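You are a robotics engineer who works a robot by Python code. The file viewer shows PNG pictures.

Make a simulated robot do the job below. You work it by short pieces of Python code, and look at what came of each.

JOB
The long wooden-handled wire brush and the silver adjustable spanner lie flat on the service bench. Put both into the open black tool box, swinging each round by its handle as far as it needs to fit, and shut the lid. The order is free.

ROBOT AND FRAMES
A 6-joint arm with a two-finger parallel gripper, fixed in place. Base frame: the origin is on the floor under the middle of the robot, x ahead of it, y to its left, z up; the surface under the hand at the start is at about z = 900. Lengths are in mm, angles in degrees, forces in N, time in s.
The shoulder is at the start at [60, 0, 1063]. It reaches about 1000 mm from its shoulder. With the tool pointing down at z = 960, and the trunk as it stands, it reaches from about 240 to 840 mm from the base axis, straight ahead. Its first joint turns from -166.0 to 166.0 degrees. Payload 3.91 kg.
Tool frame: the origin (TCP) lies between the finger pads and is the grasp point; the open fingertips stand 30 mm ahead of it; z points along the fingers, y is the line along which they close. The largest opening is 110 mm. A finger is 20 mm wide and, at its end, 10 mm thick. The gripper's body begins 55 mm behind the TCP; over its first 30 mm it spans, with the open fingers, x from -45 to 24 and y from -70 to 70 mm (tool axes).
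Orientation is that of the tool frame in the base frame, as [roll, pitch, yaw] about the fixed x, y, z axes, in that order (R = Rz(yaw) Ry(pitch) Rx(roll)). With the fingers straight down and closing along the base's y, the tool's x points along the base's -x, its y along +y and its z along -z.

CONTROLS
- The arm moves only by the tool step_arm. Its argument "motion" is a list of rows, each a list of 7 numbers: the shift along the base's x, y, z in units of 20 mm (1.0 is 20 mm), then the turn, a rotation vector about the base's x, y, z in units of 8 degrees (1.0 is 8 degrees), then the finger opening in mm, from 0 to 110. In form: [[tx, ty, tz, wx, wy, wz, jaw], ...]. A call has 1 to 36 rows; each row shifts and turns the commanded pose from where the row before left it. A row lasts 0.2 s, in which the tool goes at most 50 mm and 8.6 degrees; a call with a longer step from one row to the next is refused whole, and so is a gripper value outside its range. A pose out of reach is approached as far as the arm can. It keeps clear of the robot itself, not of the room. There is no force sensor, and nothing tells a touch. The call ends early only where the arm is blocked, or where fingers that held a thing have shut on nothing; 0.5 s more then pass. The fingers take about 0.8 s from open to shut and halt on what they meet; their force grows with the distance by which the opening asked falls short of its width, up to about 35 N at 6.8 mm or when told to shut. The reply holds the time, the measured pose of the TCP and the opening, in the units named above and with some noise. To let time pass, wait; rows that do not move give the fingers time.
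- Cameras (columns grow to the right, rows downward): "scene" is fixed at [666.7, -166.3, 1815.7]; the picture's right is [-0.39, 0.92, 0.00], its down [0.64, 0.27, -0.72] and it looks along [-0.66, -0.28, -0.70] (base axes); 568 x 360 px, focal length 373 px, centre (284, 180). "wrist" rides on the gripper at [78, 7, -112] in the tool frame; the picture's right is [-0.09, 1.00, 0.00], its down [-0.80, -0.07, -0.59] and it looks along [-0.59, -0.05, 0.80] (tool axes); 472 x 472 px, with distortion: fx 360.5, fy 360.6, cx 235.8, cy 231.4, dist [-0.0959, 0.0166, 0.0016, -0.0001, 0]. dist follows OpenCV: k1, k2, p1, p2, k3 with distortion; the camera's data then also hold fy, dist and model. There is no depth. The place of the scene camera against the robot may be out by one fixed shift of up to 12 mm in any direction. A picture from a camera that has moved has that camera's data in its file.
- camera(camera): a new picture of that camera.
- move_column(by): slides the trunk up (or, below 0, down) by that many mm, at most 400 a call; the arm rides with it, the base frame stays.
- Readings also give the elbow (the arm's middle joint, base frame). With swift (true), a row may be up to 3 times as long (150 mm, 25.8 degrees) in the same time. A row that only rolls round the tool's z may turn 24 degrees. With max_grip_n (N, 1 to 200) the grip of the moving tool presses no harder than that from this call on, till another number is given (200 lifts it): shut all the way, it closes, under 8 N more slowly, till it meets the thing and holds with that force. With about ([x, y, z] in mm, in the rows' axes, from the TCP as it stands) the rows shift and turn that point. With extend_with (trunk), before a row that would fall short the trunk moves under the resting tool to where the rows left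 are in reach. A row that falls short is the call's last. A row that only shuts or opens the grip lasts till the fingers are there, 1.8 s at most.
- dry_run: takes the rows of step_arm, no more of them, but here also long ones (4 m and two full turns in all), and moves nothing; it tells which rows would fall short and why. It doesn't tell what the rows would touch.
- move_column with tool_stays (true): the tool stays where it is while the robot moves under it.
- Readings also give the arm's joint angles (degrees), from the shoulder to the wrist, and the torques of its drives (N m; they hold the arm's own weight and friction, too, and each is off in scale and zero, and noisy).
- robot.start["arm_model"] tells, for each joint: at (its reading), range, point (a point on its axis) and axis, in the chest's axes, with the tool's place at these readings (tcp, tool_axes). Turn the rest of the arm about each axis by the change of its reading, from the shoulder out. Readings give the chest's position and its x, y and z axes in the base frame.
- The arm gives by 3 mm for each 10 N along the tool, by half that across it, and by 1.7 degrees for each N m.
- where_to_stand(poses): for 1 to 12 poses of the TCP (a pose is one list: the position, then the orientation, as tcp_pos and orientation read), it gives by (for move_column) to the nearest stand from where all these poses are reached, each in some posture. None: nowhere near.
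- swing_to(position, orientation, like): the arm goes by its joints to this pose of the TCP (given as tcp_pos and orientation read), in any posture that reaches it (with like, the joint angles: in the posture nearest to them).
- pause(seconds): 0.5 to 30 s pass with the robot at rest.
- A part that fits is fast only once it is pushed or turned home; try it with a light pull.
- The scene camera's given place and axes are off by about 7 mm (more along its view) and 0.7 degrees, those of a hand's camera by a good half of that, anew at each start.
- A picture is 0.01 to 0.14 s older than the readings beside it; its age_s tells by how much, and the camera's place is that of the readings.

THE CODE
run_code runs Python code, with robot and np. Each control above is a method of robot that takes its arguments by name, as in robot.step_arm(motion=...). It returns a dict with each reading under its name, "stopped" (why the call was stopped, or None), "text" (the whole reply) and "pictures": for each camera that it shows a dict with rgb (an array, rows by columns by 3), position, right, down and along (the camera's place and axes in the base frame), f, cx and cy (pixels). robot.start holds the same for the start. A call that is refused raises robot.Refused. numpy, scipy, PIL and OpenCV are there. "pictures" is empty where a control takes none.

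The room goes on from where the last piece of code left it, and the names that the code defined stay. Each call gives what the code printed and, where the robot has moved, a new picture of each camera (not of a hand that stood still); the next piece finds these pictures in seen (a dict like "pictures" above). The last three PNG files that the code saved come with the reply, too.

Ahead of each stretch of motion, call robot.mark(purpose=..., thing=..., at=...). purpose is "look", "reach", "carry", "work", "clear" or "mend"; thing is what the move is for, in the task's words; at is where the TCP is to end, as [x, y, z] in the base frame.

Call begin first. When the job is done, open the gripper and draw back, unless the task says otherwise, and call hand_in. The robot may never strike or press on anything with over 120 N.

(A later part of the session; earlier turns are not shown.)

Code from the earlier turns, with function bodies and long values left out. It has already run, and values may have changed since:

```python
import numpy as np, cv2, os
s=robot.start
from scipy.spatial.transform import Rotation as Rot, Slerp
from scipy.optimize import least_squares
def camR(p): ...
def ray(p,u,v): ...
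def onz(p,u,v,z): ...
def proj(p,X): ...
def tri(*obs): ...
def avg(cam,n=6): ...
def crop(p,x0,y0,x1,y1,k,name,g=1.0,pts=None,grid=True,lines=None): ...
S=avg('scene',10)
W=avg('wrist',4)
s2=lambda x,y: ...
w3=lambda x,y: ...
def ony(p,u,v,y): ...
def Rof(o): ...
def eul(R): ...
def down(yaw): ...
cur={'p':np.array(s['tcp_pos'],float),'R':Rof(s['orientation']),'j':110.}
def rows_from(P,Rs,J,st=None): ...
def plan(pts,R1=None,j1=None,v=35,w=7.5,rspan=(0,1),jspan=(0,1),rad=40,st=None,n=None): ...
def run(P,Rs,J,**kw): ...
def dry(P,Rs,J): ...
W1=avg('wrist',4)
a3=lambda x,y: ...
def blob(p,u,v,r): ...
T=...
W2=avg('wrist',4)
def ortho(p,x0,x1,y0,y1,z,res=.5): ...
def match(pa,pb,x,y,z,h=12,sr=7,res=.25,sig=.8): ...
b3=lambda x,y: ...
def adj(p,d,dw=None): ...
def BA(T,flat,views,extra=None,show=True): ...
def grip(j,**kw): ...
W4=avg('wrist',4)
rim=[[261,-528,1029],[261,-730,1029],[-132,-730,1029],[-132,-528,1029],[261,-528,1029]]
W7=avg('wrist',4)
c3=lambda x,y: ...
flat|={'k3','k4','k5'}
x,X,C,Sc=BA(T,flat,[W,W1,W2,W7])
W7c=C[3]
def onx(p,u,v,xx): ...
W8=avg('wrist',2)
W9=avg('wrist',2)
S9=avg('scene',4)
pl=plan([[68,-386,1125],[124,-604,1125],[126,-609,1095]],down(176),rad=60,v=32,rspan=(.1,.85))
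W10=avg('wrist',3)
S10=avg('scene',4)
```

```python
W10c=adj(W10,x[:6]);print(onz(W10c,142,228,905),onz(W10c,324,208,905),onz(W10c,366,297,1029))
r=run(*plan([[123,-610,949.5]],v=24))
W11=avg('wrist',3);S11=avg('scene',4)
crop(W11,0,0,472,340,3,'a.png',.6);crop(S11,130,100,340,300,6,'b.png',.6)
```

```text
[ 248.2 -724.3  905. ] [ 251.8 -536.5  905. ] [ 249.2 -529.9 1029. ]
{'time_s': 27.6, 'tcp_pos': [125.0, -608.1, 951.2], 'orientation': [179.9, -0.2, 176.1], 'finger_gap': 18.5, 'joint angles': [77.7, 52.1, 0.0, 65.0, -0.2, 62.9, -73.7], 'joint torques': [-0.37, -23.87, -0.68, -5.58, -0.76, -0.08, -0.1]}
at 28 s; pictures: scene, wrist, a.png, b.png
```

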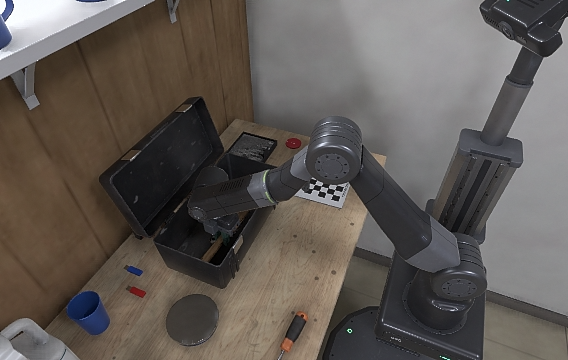

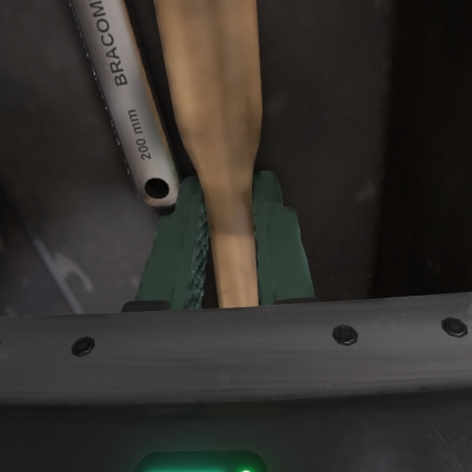

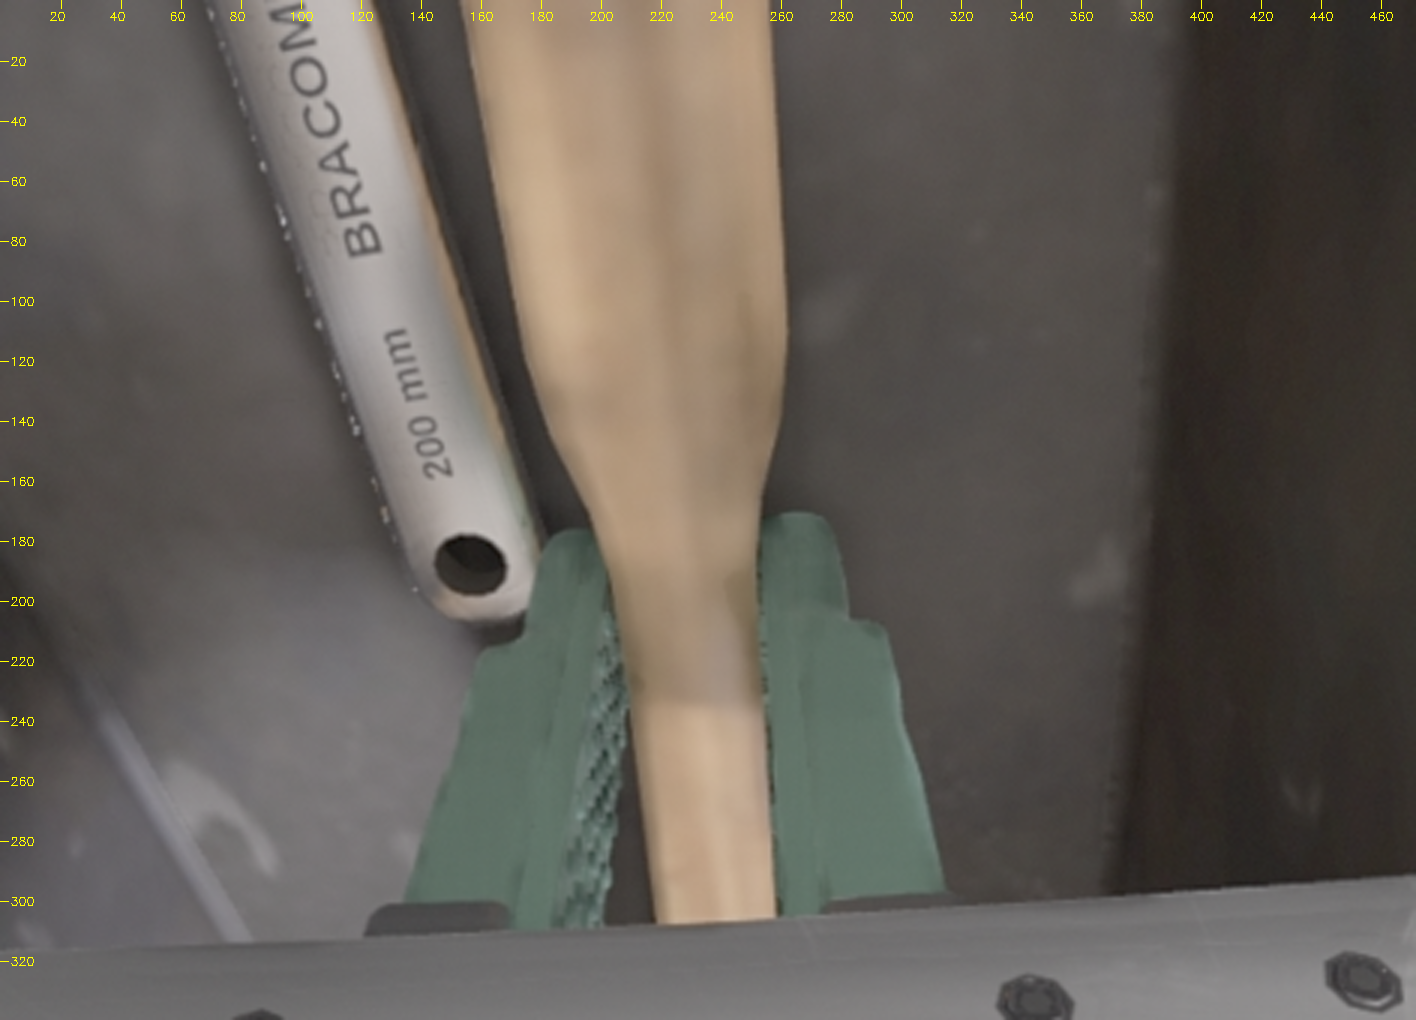

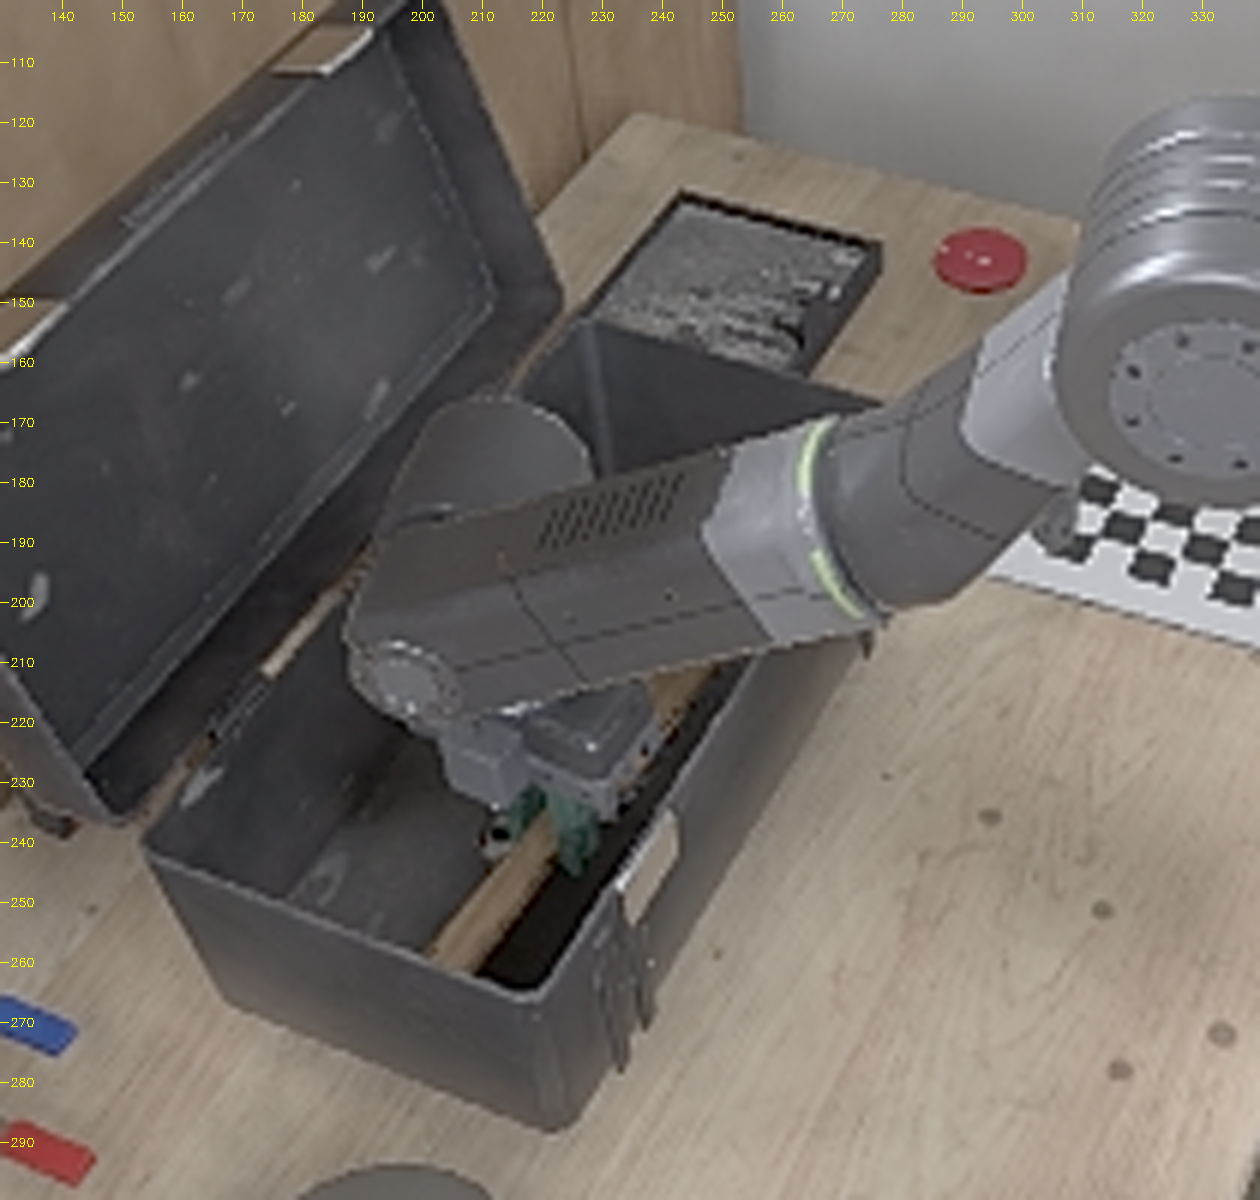

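```python
print('box latch',onz(W10c,387,171,1029),onz(W10c,382,234,1029),onz(C[0],28,37,1029),onz(C[0],42,79,1029))
print('box latch scene',[onz(Sc,u,v,1029) for u,v in [(232.7,247.5),(241.5,234.8),(269.3,190.3),(275.5,180.6)]])
for nm,(u,v),xs in [('latch1 near',(130,160.5),(200,205)),('latch1 far',(141,150.3),(157,162)),('latch2 near',(183.5,111.7),(-35,-30)),('latch2 far',(191.5,104.5),(-79,-74)),('tab near',(150.5,136.5),(105,110)),('tab far',(167.5,122),(17,22)),('rim near',(109,179),(255,260)),('outer near',(98,178),(252,257)),('rim far',(201.5,96),(-133,-128)),('outer far',(188.5,97),(-130,-125)),('low near',(149,238.5),(255,260)),('low far',(224,150),(-133,-128)),('hinge1',(169.5,217),(180,185))]:
    print(nm,[onx(Sc,u,v,xx) for xx in xs])
W4c=adj(W4,x[:6])
for z in (1029,1034): print('hinge',onz(W10c,39,226,z),onz(W10c,66,271,z),'lid low rim',onz(W4c,42,160,z))
# lines parallel to x, as rays in the y-z plane
def yz(p,u,v,z):
    return onz(p,u,v,z)[1:]
for z in (1215,1225,1235): print('rim edge',yz(Sc,146,145,z),yz(Sc,175,119,z),'outer edge',yz(Sc,141,138.3,z),yz(Sc,168,115.5,z),'tab',yz(Sc,159,129,z))
print(onz(Sc,138,237,905),onz(Sc,95,273,903))
```

```text
box latch [ 148.1 -524.3 1029. ] [ 192.6 -523.5 1029. ] [ 150.2 -521.1 1029. ] [ 196.2 -521.6 1029. ]
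box latch scene [array([ 194.9, -523.2, 1029. ]), array([ 149.6, -521.5, 1029. ]), array([ -30. , -522.7, 1029. ]), array([ -75.2, -522.6, 1029. ])]
latch1 near [array([ 200. , -770.2, 1247. ]), array([ 205. , -763.9, 1253.2])]
latch1 far [array([ 157. , -773.4, 1244.6]), array([ 162. , -767.5, 1250.2])]
latch2 near [array([ -35. , -782.2, 1236.2]), array([ -30. , -777.9, 1240.3])]
latch2 far [array([ -79. , -785.3, 1233.1]), array([ -74. , -781.2, 1237. ])]
tab near [array([ 105. , -784.3, 1246.9]), array([ 110. , -778.9, 1252. ])]
tab far [array([  17. , -800.4, 1230.1]), array([  22. , -795.5, 1234.6])]
rim near [array([ 255. , -792.4, 1227. ]), array([ 260. , -784.9, 1234.2])]
outer near [array([ 252. , -834.7, 1212. ]), array([ 257. , -826.8, 1219.3])]
rim far [array([-133. , -785.9, 1230.8]), array([-128. , -782.1, 1234.5])]
outer far [array([-130. , -832.6, 1218.2]), array([-125. , -828.4, 1222. ])]
low near [array([ 255. , -741.5, 1028.4]), array([ 260. , -734.6, 1038. ])]
low far [array([-133. , -734.6, 1039.2]), array([-128. , -731.1, 1044.1])]
hinge1 [array([ 180. , -726.7, 1041.2]), array([ 185. , -721. , 1049.2])]
hinge [ 154.  -735.3 1029. ] [ 192.6 -734.4 1029. ] lid low rim [   8.9 -735.5 1029. ]
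hinge [ 151.  -731.4 1034. ] [ 188.5 -730.5 1034. ] lid low rim [   6.8 -732.3 1034. ]
rim edge [-806.2 1215. ] [-805.5 1215. ] outer edge [-836.8 1215. ] [-834.3 1215. ] tab [-818.1 1215. ]
rim edge [-795.8 1225. ] [-795.1 1225. ] outer edge [-825.8 1225. ] [-823.4 1225. ] tab [-807.4 1225. ]
rim edge [-785.3 1235. ] [-784.6 1235. ] outer edge [-814.8 1235. ] [-812.5 1235. ] tab [-796.8 1235. ]
[ 199.  -864.8  905. ] [ 348.1 -895.9  903. ]
at 28 s; pictures: none, as the robot has not moved
```

```python
AM=s['arm_model']
def fk(q):
    p=np.array(AM['tcp'],float);R=Rot.from_matrix(np.array(AM['tool_axes']).T)
    for i in range(6,-1,-1):
        if i==2: continue
        Q=Rot.from_rotvec(np.array(AM['axis'][i])*(q[i]-AM['at'][i]),degrees=True);c=np.array(AM['point'][i])
        p=c+Q.apply(p-c);R=Q*R
    return p+[0,0,1063],R
def ik(p,R,q0):
    f=lambda d:np.r_[fk(np.insert(d,2,0))[0]-p,5*(fk(np.insert(d,2,0))[1]*R.inv()).as_rotvec(degrees=True)]
    o=least_squares(f,np.delete(q0,2));return np.insert(o.x,2,0),o.cost
H=np.array([-733.,1031.])
def lidpt(th,r,n):
    t=np.radians(th);return H+r*np.array([np.cos(t),np.sin(t)])+n*np.array([-np.sin(t),np.cos(t)])
def tilt(ph,yaw=0): return Rot.from_euler('z',yaw,degrees=True)*Rot.from_euler('x',-ph,degrees=True)*down(180)
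def ab(ph):
    f=np.radians(ph);return np.array([-np.sin(f),-np.cos(f)]),np.array([-np.cos(f),np.sin(f)])
print(tilt(34).apply([0,0,1]))
q=np.array(r['joint angles'])
for p,ph,yw in [([50,-764,1273],34,0),([50,-803,1213],34,0),([50,-690,1250],35,2),([50,-590,1200],38,4),([50,-535,1120],42,6),([50,-525,1070],42,6),([50,-505,1065],42,6),([50,-520,1070],45,7),([50,-520,1070],40,0)]:
    q,c=ik(np.array(p),tilt(ph,yw),q);print(p,ph,yw,q,round(c,2))
```

```text
[ 0.  -0.6 -0.8]
[50, -764, 1273] 34 0 [ 85.2  48.4   0.   25.2  -2.8  72.5 -85.1] 0.0
[50, -803, 1213] 34 0 [ 85.4  55.2   0.   22.1  -2.7  68.8 -85.2] 0.0
[50, -690, 1250] 35 2 [ 84.9  35.3   0.   51.2  -2.   58.6 -86.4] 0.0
[50, -590, 1200] 38 4 [ 84.3  22.4   0.   79.   -1.6  40.6 -87.5] 0.0
[50, -535, 1120] 42 6 [ 84.2  19.9   0.   97.8   0.4  20.3 -90.5] 0.0
[50, -525, 1070] 42 6 [ 84.   23.5   0.  103.1   0.1  11.4 -90.1] 0.0
[50, -505, 1065] 42 6 [ 83.7  21.9   0.  106.9  -1.2   9.2 -88.6] 0.0
[50, -520, 1070] 45 7 [ 84.4  22.8   0.  104.4   7.3   7.9 -98.2] 0.0
[50, -520, 1070] 40 0 [ 82.8  23.5   0.  107.  -25.4  10.8 -59.5] 0.0
at 28 s; pictures: none, as the robot has not moved
```

```python
robot.mark(purpose='clear',thing='long wooden-handled wire brush',at=[120,-614,1060])
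r=run([cur['p']+[0,0,-1]]*2,[cur['R']]*2,[0,42])
W12=avg('wrist',2);crop(W12,0,0,472,340,2,'c.png',.6)
r=run(*plan([[120,-614,1060]],v=36))
robot.mark(purpose='reach',thing='lid of the tool box',at=[52,-803,1213])
pl=plan([[60,-660,1290],[52,-762,1275]],tilt(34),58,rad=90,v=36,rspan=(0,.8));dry(*pl)
r=run(*pl)
W13=avg('wrist',4);S13=avg('scene',4)
def lidlines(th):
    L=[[[xx,*lidpt(th,r_,n_)] for xx in (0,258)] for r_,n_ in [(208,0),(205,44)]]
    L.append([[28,*lidpt(th,208,0)],[28,*lidpt(th,217,0)],[98,*lidpt(th,217,0)],[98,*lidpt(th,208,0)]])
    return L
crop(adj(W13,x[:6]),0,0,472,340,3,'a.png',.6,lines=lidlines(105));crop(S13,90,50,300,300,5,'b.png',.6)
```

```text
{'time_s': 28.7, 'tcp_pos': [123.9, -609.4, 950.8], 'orientation': [179.8, -0.2, 176.1], 'finger_gap': 42.6, 'joint angles': [77.8, 52.2, 0.0, 65.0, -0.2, 62.9, -73.8], 'joint torques': [-0.51, -23.33, -0.18, -5.38, -0.69, -0.13, -0.11]}
{'time_s': 30.3, 'tcp_pos': [122.1, -612.1, 1063.3], 'orientation': [179.9, -0.2, 176.1], 'finger_gap': 42.6, 'joint angles': [78.1, 45.5, 0.0, 57.9, -0.2, 76.7, -74.2], 'joint torques': [-0.73, -21.96, -0.37, -6.14, -0.86, -0.08, -0.06]}
every row is in reach
{'time_s': 32.9, 'tcp_pos': [50.7, -760.3, 1275.3], 'orientation': [-146.2, 0.3, 179.9], 'finger_gap': 57.2, 'joint angles': [85.0, 47.0, 0.0, 27.0, -2.8, 72.1, -84.9], 'joint torques': [-0.98, -24.14, -0.01, -7.0, -1.0, -0.67, -0.06]}
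at 33 s; pictures: scene, wrist, c.png, a.png, b.png
```

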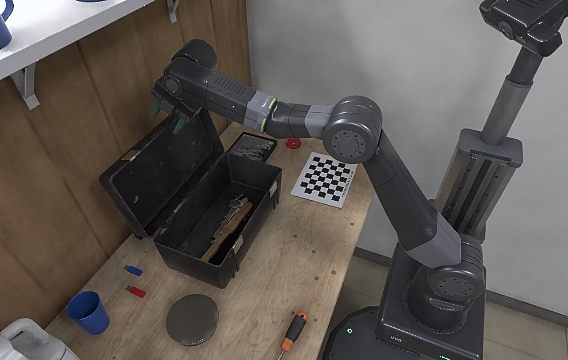

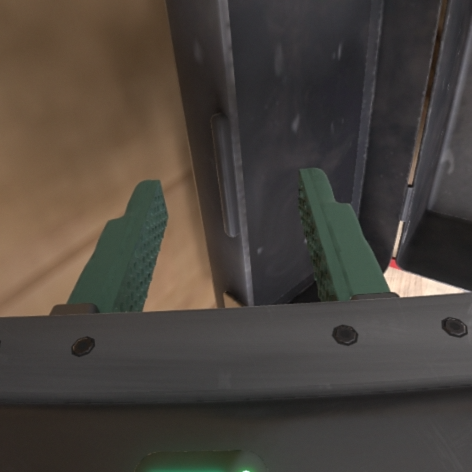

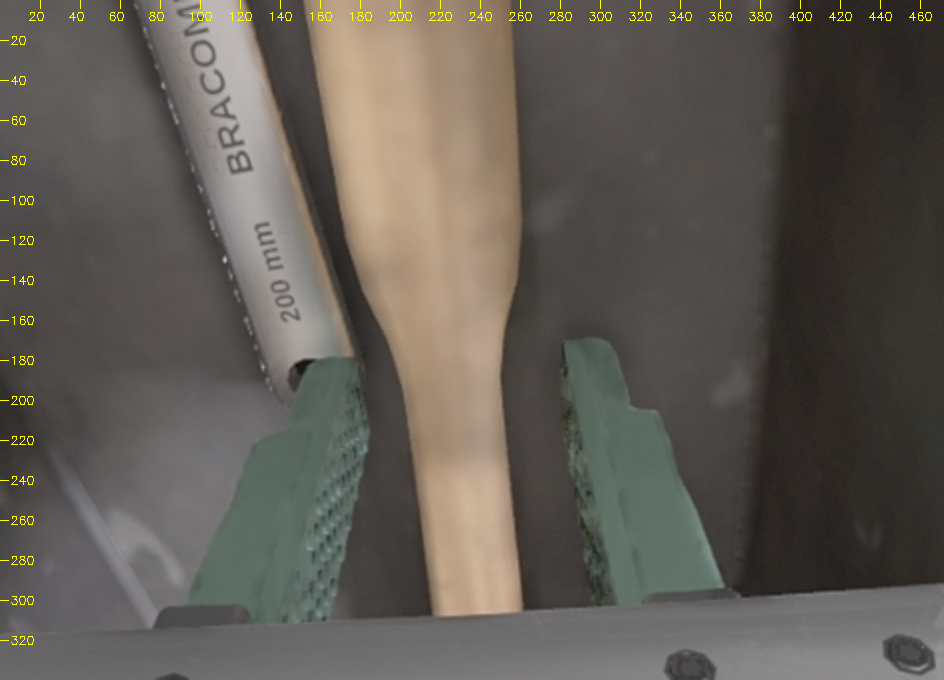

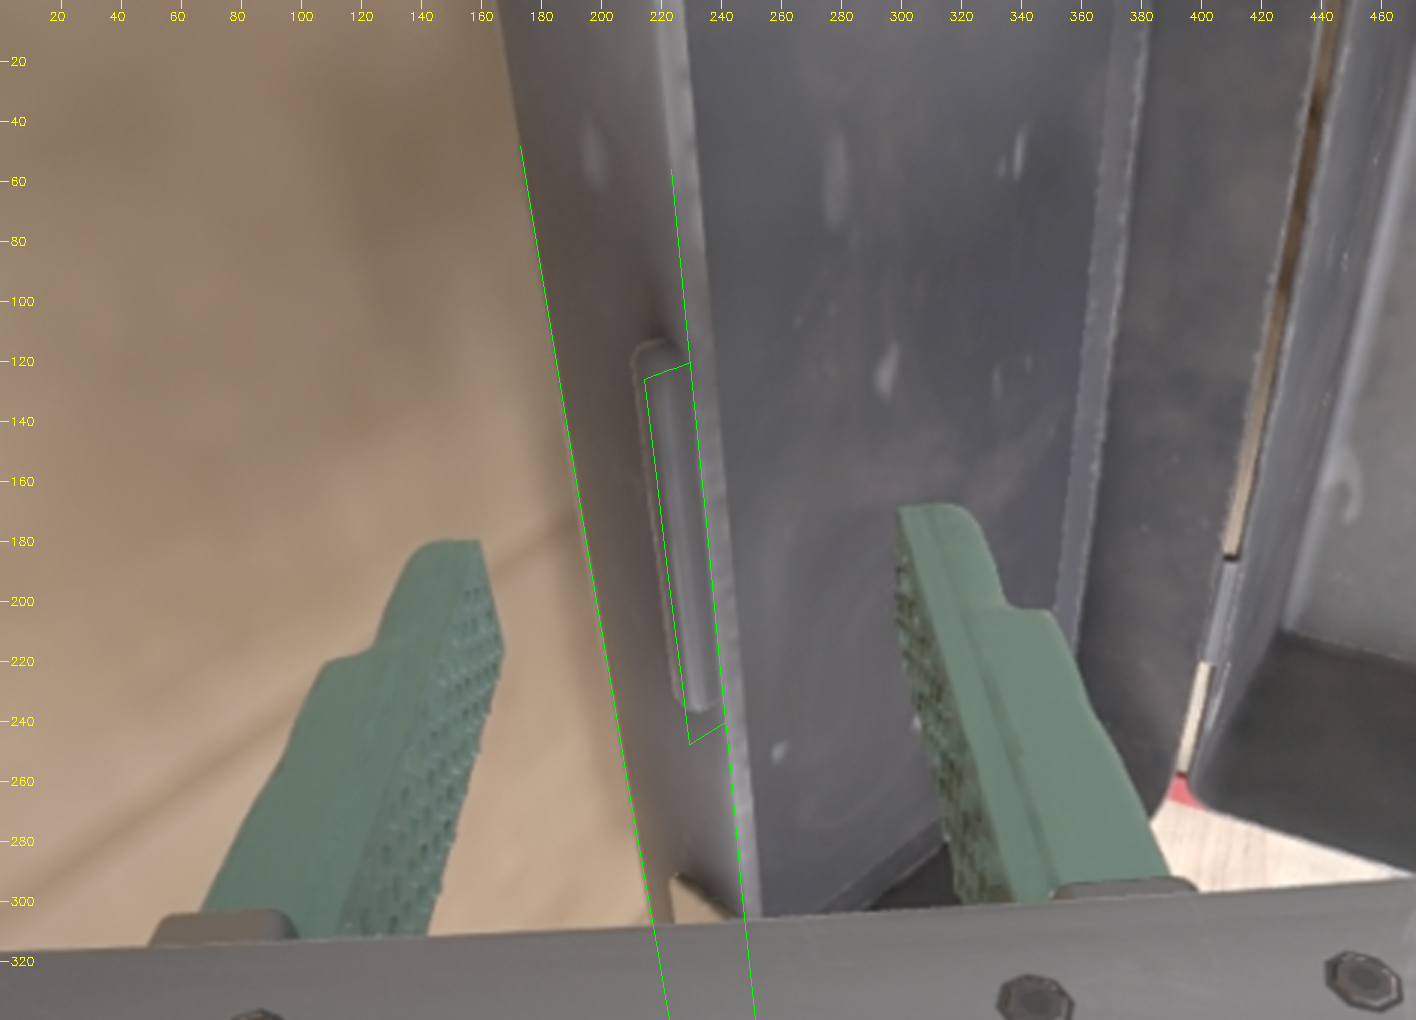

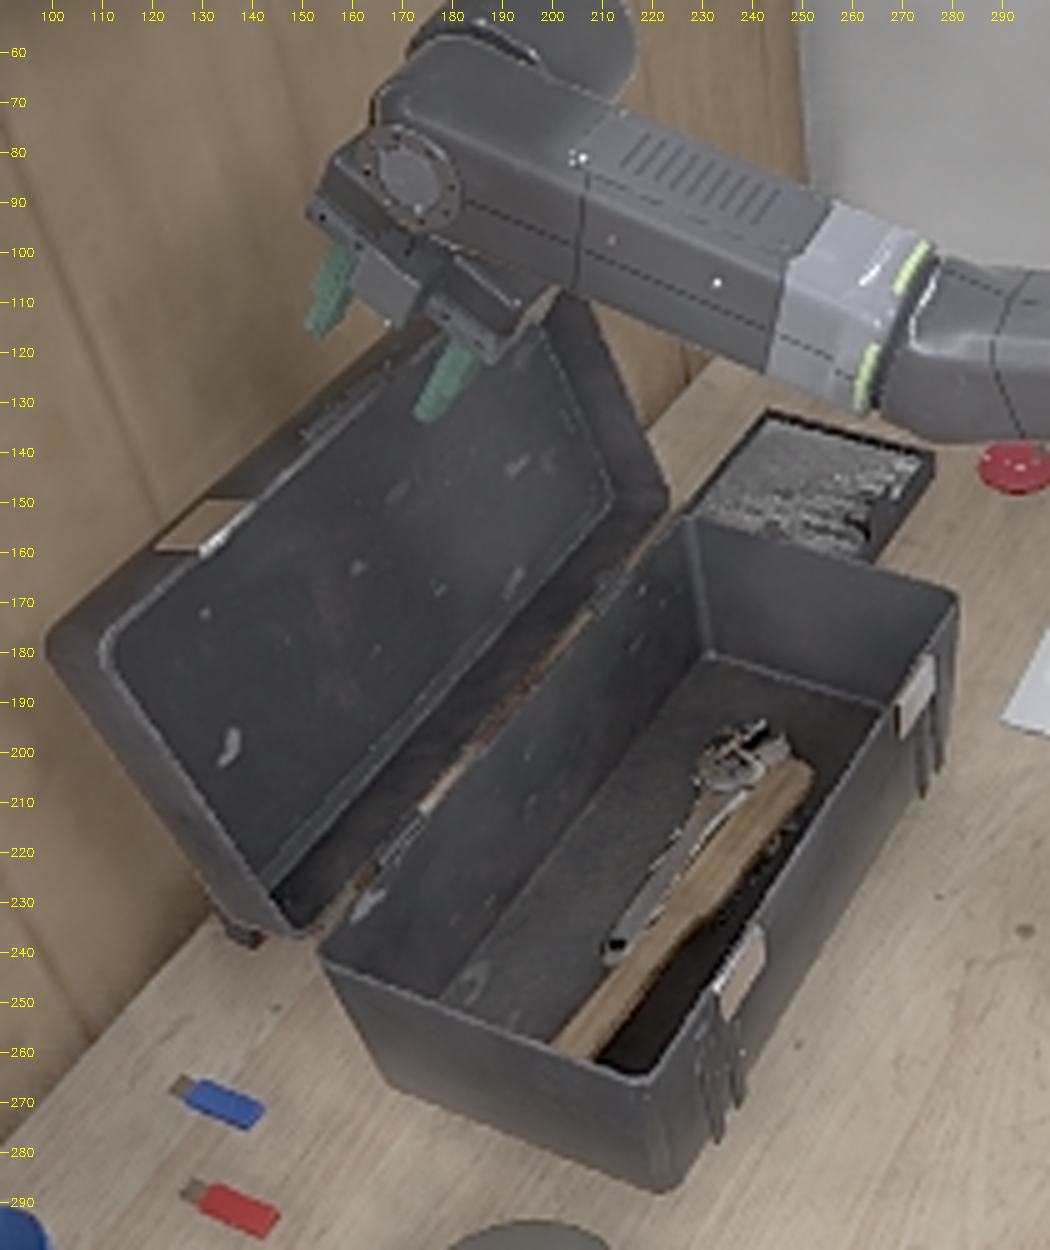

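```python
W13c=adj(W13,x[:6]);d3=lambda a,b:(W13c,(a+.5)/3-.5,(b+.5)/3-.5)
def lidc(P,th):
    t=np.radians(th);d=np.array(P[-2:])-H;return np.array([d@[np.cos(t),np.sin(t)],d@[-np.sin(t),np.cos(t)]])
def xline(*obs):
    A=[];b=[]
    for p,u,v in obs:
        o,d=ray(p,u,v);n=np.array([-d[2],d[1]]);n/=np.linalg.norm(n);A.append(n);b.append(n@o[1:])
    return np.linalg.lstsq(np.array(A),np.array(b),rcond=None)[0]
for nm,o in {'tab near':[d3(695,710),(Sc,150.5,136.5)],'tab far':[d3(655,350),(Sc,167.5,122)],'latch':[d3(675,877),(Sc,131.3,149.3)]}.items():
    P,e=tri(*o);print(nm,P,e,lidc(P,105))
for nm,o in {'rim':[d3(712,500),(Sc,159,132.8)],'outer':[d3(577,500),(Sc,154,127.3)],'tab':[d3(676,520),(Sc,159,129.3)]}.items():
    P=xline(*o);print(nm,P,lidc(P,105))
def cage(th,a2=None,c=(4,4)):
    ph=np.interp(th,[0,20,60,105],[42,41,36,34]);yw=np.interp(th,[0,20,105],[6,5.5,0])
    if a2 is None:a2=np.interp(th,[0,10,30,55,105],[15,11,5,-6,-33])
    za,bb=ab(ph);P2=lidpt(th,217,1)
    out=np.array([lidpt(th,r_,44) for r_ in np.arange(60,206,1.)]+[lidpt(th,208,0),P2])
    A=(out-P2)@za+a2;B=(out-P2)@bb;m=A<=30
    lo,hi=B[m].min()-c[0],B[m].max()+c[1]
    if hi-lo<52: lo=hi-52
    t=P2-a2*za+bb*(lo+hi)/2
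    return np.array([52,*t]),tilt(ph,yw),hi-lo
for th in (105,90,75,60,45,30,20,10,5,0):
    p,R,g=cage(th);print(th,p,round(g,1))
```

```text
tab near [  95.3 -793.2 1235.9] [2. 2.] [213.5   5.1]
tab far [  25.3 -791.1 1236.9] [1.4 1.4] [213.9   2.9]
latch [ 152.7 -808.9 1231.3] [2.3 2.3] [213.1  21.4]
rim [-774.4 1246.5] [218.9 -15.8]
outer [-801.2 1246.5] [225.8  10.1]
tab [-774.9 1254.8] [227.  -17.5]
105 [  52.  -806.2 1211.4] 52.0
90 [  52.  -753.5 1231.2] 52.0
75 [  52.  -699.1 1235.3] 52.0
60 [  52.  -646.3 1223.9] 52.0
45 [  52.  -599.9 1198.4] 55.3
30 [  52.  -563.5 1161.8] 62.9
20 [  52.  -547.2 1132.2] 68.9
10 [  52.  -538.3 1101. ] 77.8
5 [  52.  -536.  1085.4] 82.5
0 [  52.  -536.  1070.2] 88.8
at 33 s; pictures: none, as the robot has not moved
```

```python
p,R,g=cage(105)
r=run(*plan([p],R,56,v=20))
W14=avg('wrist',3);S14=avg('scene',3)
crop(adj(W14,x[:6]),0,0,472,340,3,'a.png',.6,lines=lidlines(105));crop(S14,90,50,300,300,5,'b.png',.6)
```

```text
{'time_s': 34.4, 'tcp_pos': [53.2, -805.4, 1213.1], 'orientation': [-146.1, 0.2, 180.0], 'finger_gap': 57.2, 'joint angles': [85.2, 54.9, 0.0, 22.3, -2.8, 68.8, -84.9], 'joint torques': [-0.68, -25.72, -0.15, -7.63, -1.0, -0.73, -0.05]}
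at 34 s; pictures: scene, wrist, a.png, b.png
```

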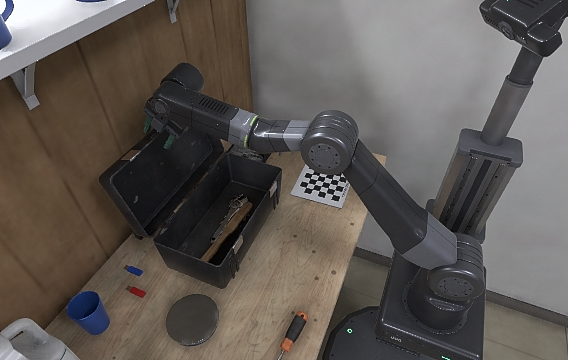

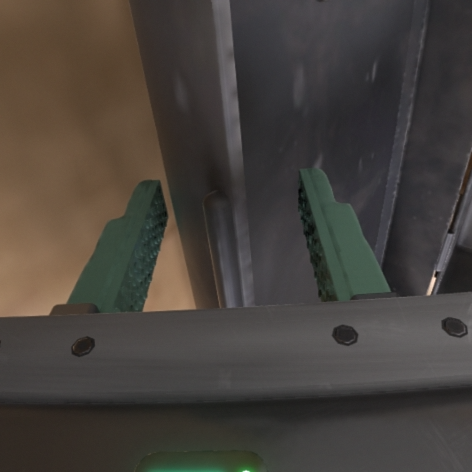

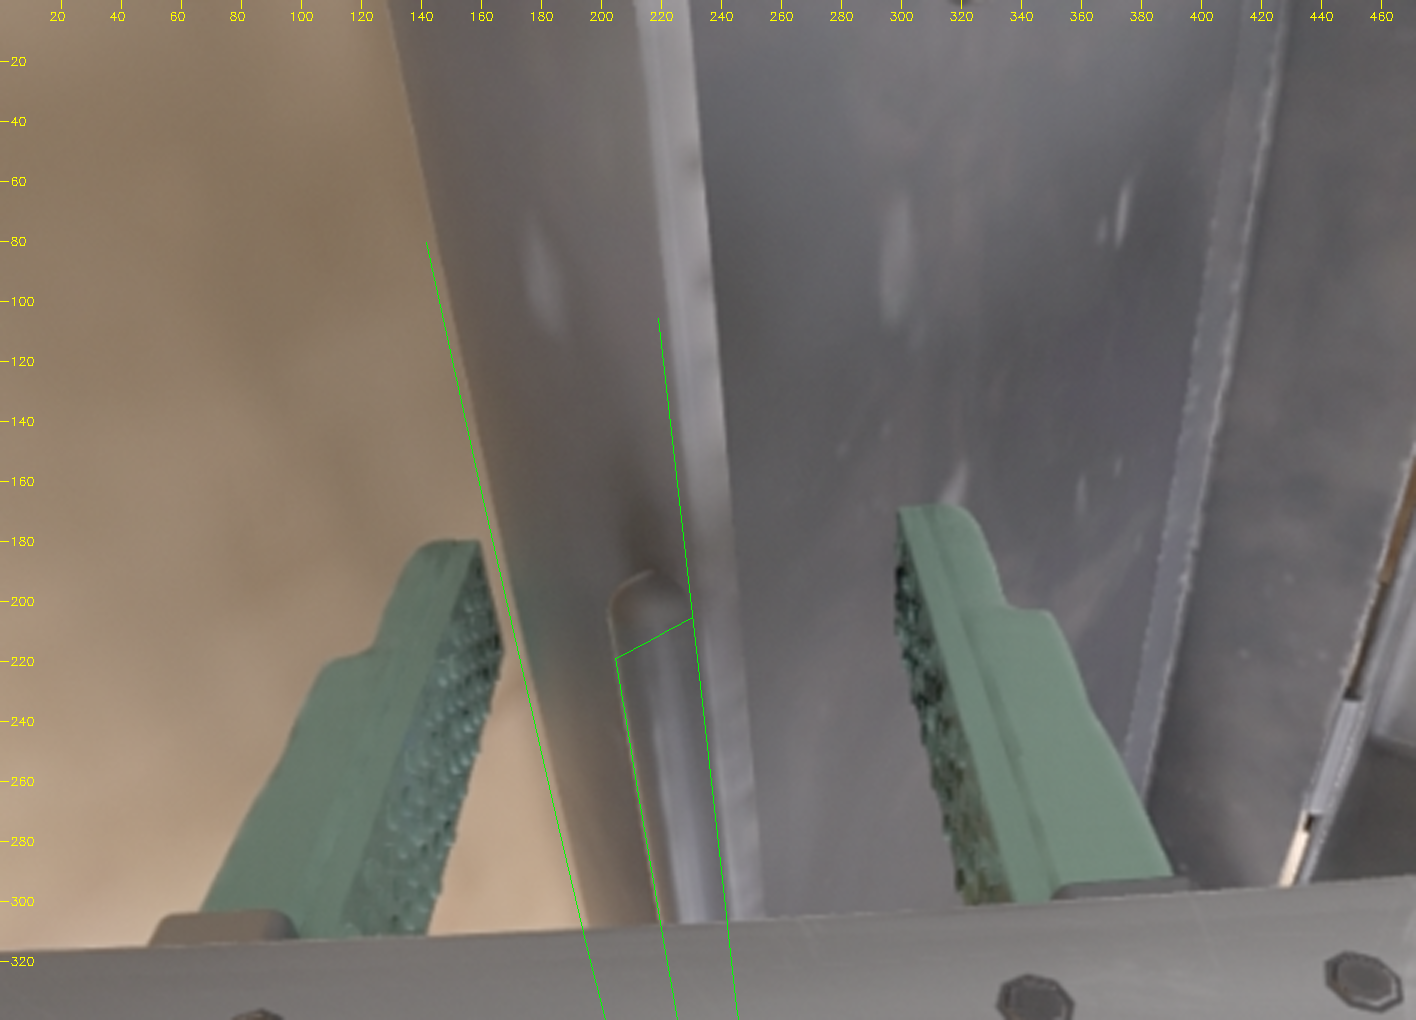

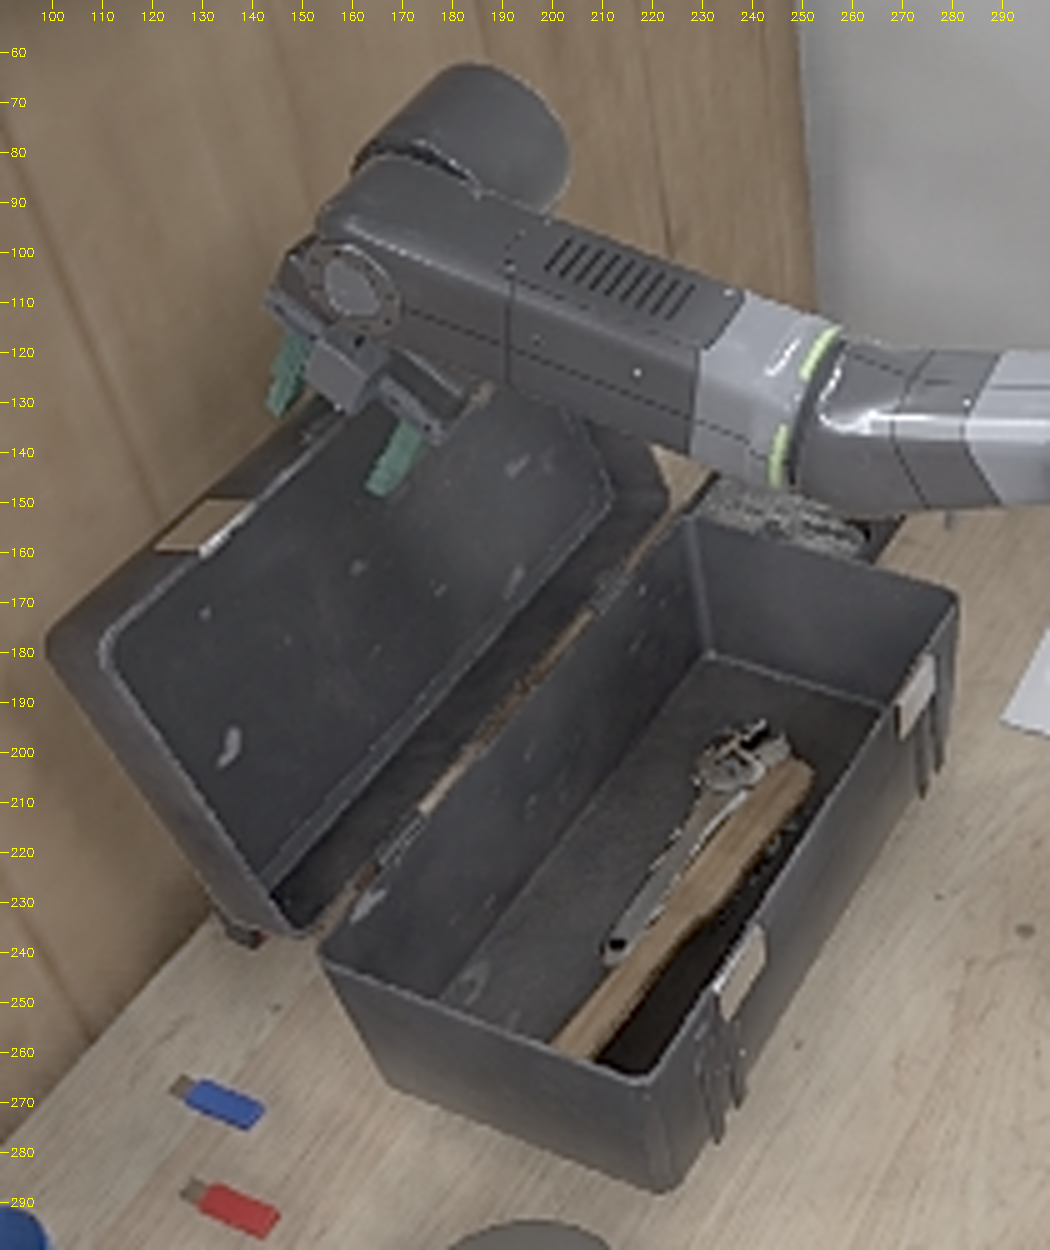

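```python
robot.mark(purpose='work',thing='lid of the tool box',at=[52,-536,1070])
ths=[103,99.5,95,90,85,80,75,70,65,60,55,50.5,47,45]
cs=[cage(t) for t in ths]
r=run([c[0] for c in cs],[c[1] for c in cs],[56]*len(cs))
W15=avg('wrist',3);S15=avg('scene',4)
crop(adj(W15,x[:6]),0,0,472,340,3,'a.png',.6,lines=lidlines(45)+[rim]);crop(adj(S15,x[6:12]),100,70,310,300,6,'b.png',.6,lines=lidlines(45))
```

```text
{'time_s': 37.5, 'tcp_pos': [53.0, -599.0, 1200.6], 'orientation': [-141.2, 0.3, -176.6], 'finger_gap': 57.9, 'joint angles': [83.9, 22.9, 0.0, 78.4, -2.1, 40.1, -86.2], 'joint torques': [-0.89, -13.23, -0.5, -5.87, -0.76, 0.05, -0.47]}
at 38 s; pictures: scene, wrist, a.png, b.png
```

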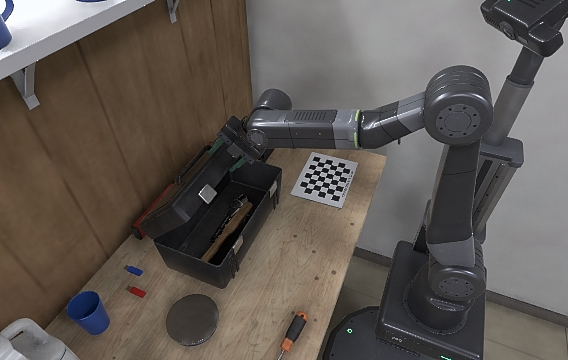

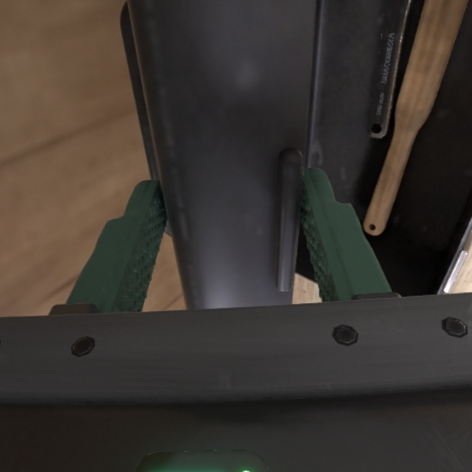

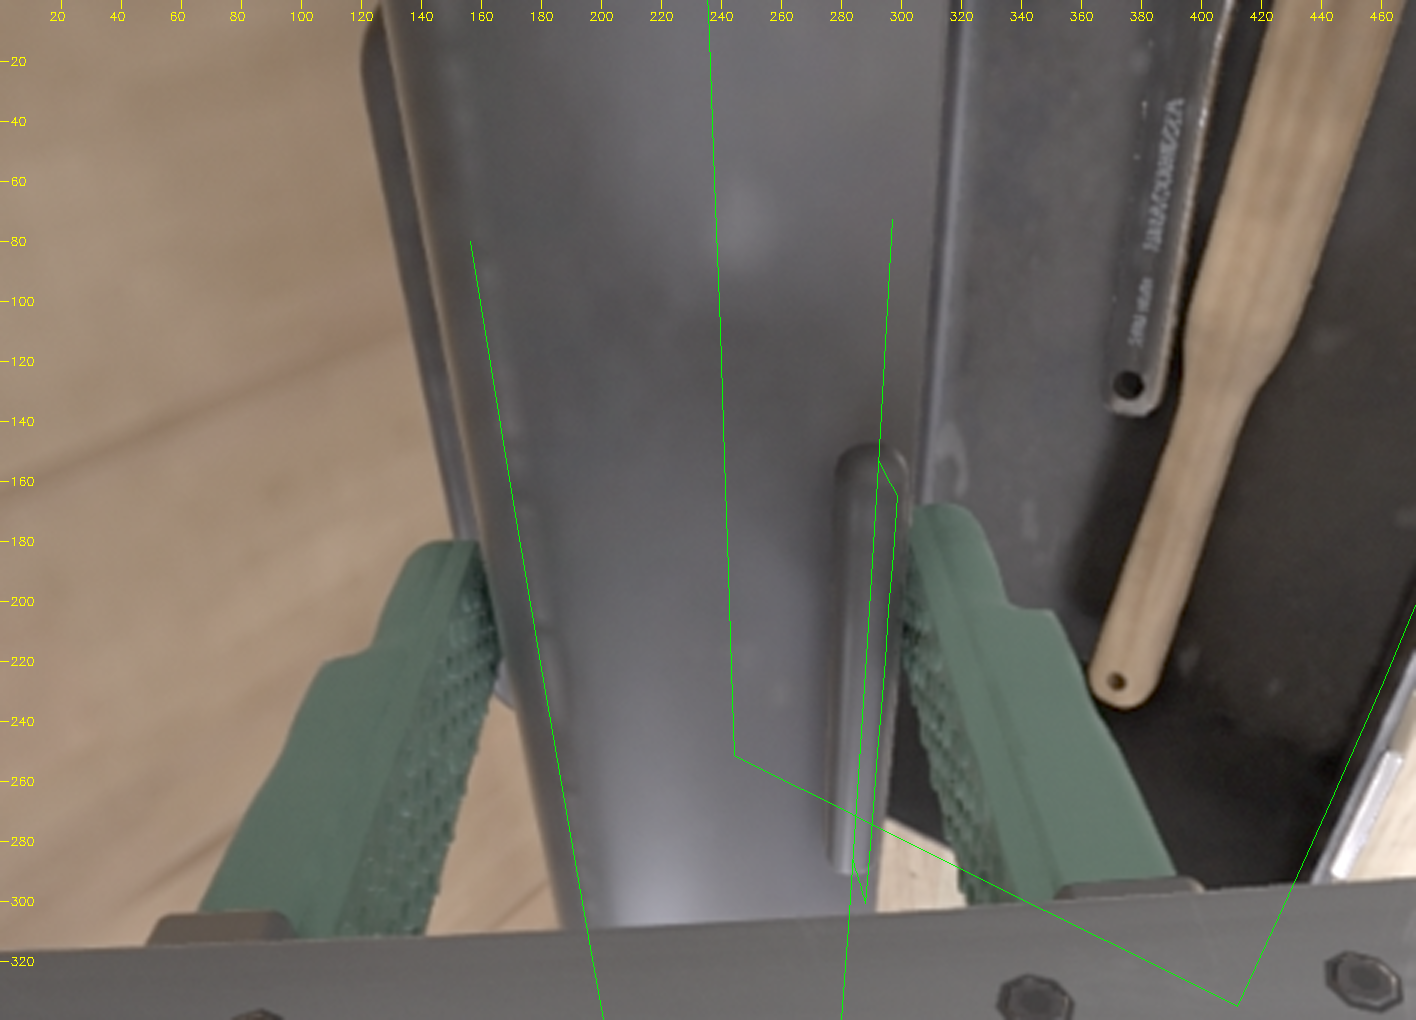

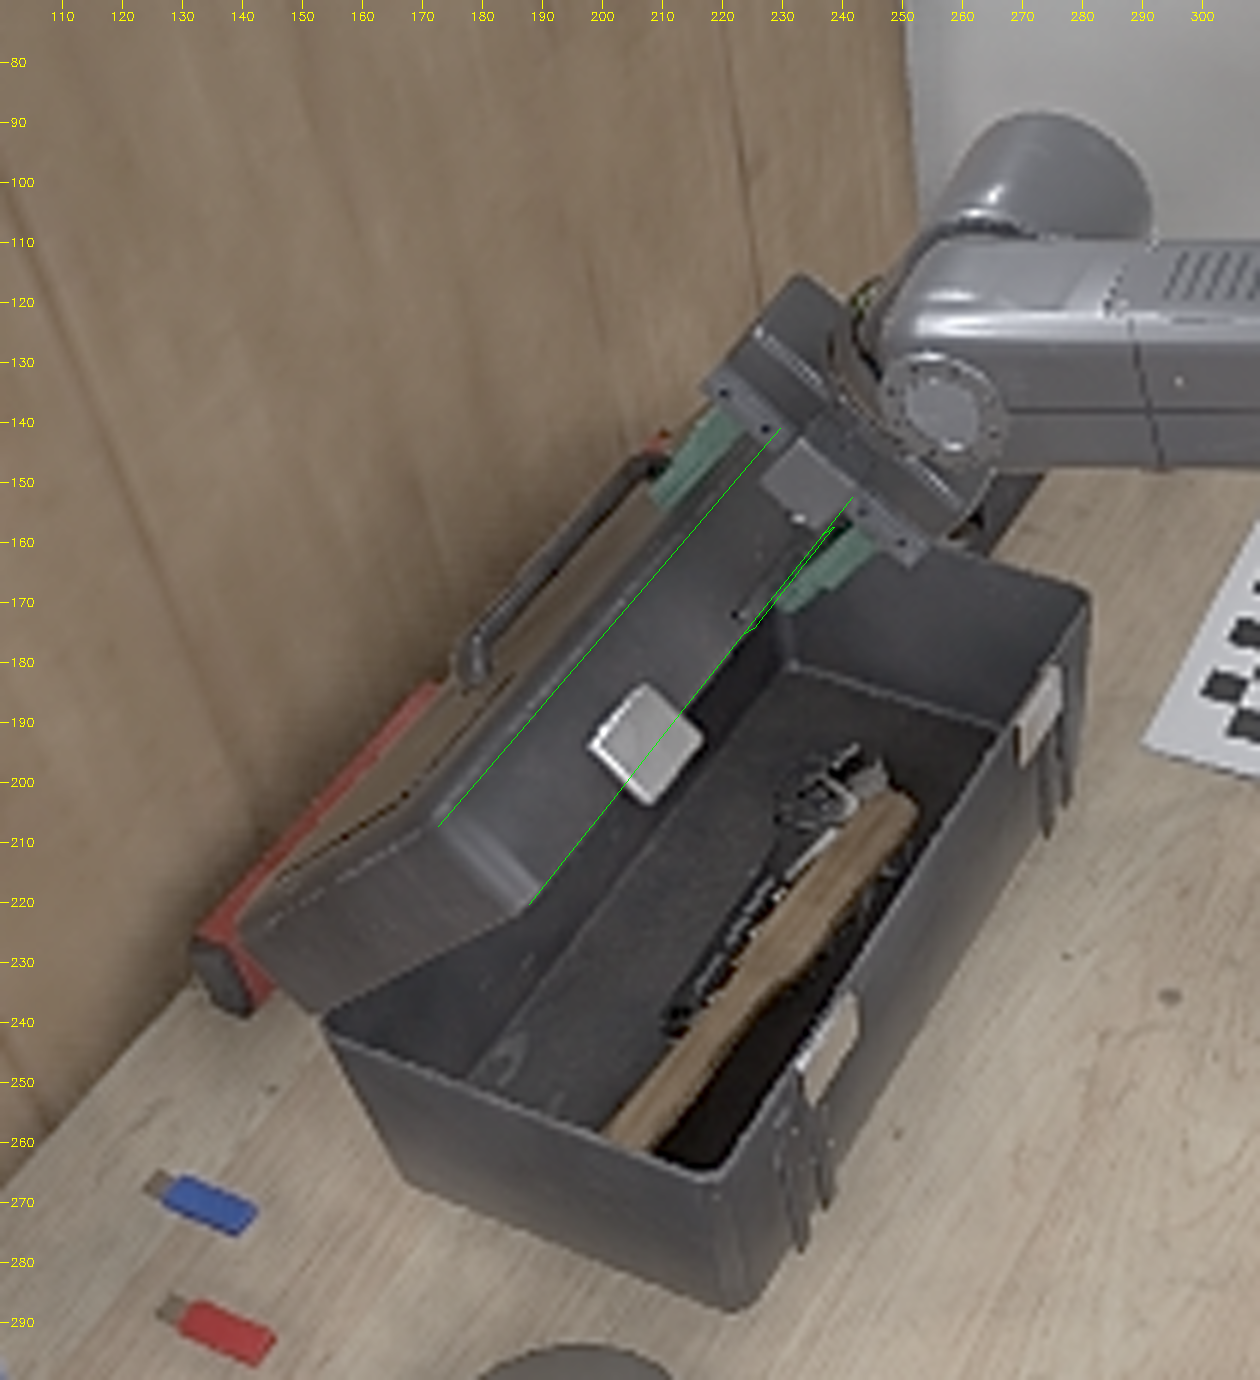

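```python
W15c=adj(W15,x[:6]);W14c=adj(W14,x[:6]);e3=lambda a,b:(W15c,(a+.5)/3-.5,(b+.5)/3-.5);f6=lambda a,b:(Sc,100+(a+.5)/6-.5,70+(b+.5)/6-.5)
def rotcam(p,dth):
    Q=Rot.from_euler('x',dth,degrees=True);q=dict(p);c=np.r_[0,H]
    q['position']=c+Q.apply(p['position']-c)
    for k in('right','down','along'):q[k]=Q.apply(p[k])
    return q
A13=rotcam(W13c,-60);A14=rotcam(W14c,-60);g3=lambda p,a,b:(p,(a+.5)/3-.5,(b+.5)/3-.5)
for nm,o in {'rim':[e3(922,350),g3(A13,712,500),g3(A14,680,350)],'outer':[e3(445,350),g3(A13,577,500),g3(A14,461,350)],'tab':[e3(866,650),g3(A13,672,520),g3(A14,665,760)]}.items():
    P=xline(*o);print(nm,P,lidc(P,45))
for nm,o in {'tab near':[e3(848,872),g3(A13,695,710),f6(742,617)],'tab far':[e3(872,462),g3(A13,655,352),g3(A14,645,600)],'handle far':[e3(378,40),f6(643,460)],'handle near':[e3(505,690),f6(470,645)]}.items():
    P,e=tri(*o);print(nm,P,e,lidc(P,45))
for nm,(a,b) in {'rim corner':(527,908),'top corner':(425,812),'back top':(238,935),'back low':(318,1018)}.items():
    P=onx(*f6(a,b),256);print(nm,P,lidc(P,45))
print('rim front',onz(*e3(1370,760),1029),onz(*e3(1363,760),1029))
```

```text
rim [-582.2 1176.2] [209.3  -4. ]
outer [-625.2 1208.4] [201.6  49.2]
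tab [-583.4 1182.7] [213.    1.5]
tab near [  95.  -585.6 1183.8] [2.  0.3 1.9] [212.2   3.8]
tab far [  25.6 -584.4 1182.6] [0.4 0.5 0.7] [212.3   2.1]
handle far [ -10.2 -704.9 1153.5] [1.2 1.2] [106.5  66.7]
handle near [ 132.2 -702.7 1156. ] [2.6 2.6] [109.8  66.9]
rim corner [ 256.  -589.4 1172.1] [201.3  -1.8]
top corner [ 256.  -625.6 1210.2] [202.7  50.8]
back top [ 256.  -756.1 1076.9] [16.1 48.8]
back low [ 256.  -727.6 1033.5] [ 5.6 -2.1]
rim front [ 153.  -523.5 1029. ] [ 153.8 -525.  1029. ]
at 38 s; pictures: none, as the robot has not moved
```

```python
def lidlines(th):
    L=[[[xx,*lidpt(th,r_,n_)] for xx in (0,256)] for r_,n_ in [(206,-3),(202,50)]]
    L.append([[25,*lidpt(th,206,-2)],[25,*lidpt(th,213.5,-2)],[95,*lidpt(th,213.5,-2)],[95,*lidpt(th,206,-2)]])
    return L
def cage(th,a2=None,c=(1,5)):
    ph=np.interp(th,[0,20,45],[43,42,38]);yw=np.interp(th,[0,20,45],[6,5.5,3.9])
    if a2 is None:a2=np.interp(th,[0,9,30,45],[17,11,6,2])
    za,bb=ab(ph);P2=lidpt(th,213.5,-2)
    out=np.array([lidpt(th,r_,51) for r_ in np.arange(60,204,1.)]+[lidpt(th,206,-3),P2])
    A=(out-P2)@za+a2;B=(out-P2)@bb;m=A<=30
    lo,hi=B[m].min()-c[0],B[m].max()+c[1]
    t=P2-a2*za+bb*(lo+hi)/2
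    return np.array([52,*t]),tilt(ph,yw),hi-lo
ths=[43.5,40.5,36.5,32.5,28.5,24.5,20.5,17,13.5,11,9]
cs=[cage(t) for t in ths];print([round(c[2]) for c in cs],cage(0)[0],cage(0)[2])
pl=([c[0] for c in cs],[c[1] for c in cs],[cs[min(i+2,len(cs)-1)][2] for i in range(len(cs))]);dry(*pl)
r=run(*pl)
W16=avg('wrist',3);S16=avg('scene',4)
crop(adj(W16,x[:6]),0,0,472,340,3,'a.png',.6,lines=lidlines(9)+[rim]);crop(adj(S16,x[6:12]),130,100,340,300,6,'b.png',.6,lines=lidlines(9))
```

```text
[64, 65, 67, 69, 71, 74, 77, 80, 83, 86, 88] [  52.  -542.8 1074. ] 97.3631175555598
every row is in reach
{'time_s': 40.2, 'tcp_pos': [53.0, -542.8, 1099.8], 'orientation': [-137.9, 0.3, -174.3], 'finger_gap': 88.3, 'joint angles': [83.9, 22.4, 0.0, 98.3, 0.1, 17.1, -89.5], 'joint torques': [0.49, -14.07, -0.17, -7.27, -1.06, -1.64, -0.25]}
at 40 s; pictures: scene, wrist, a.png, b.png
```

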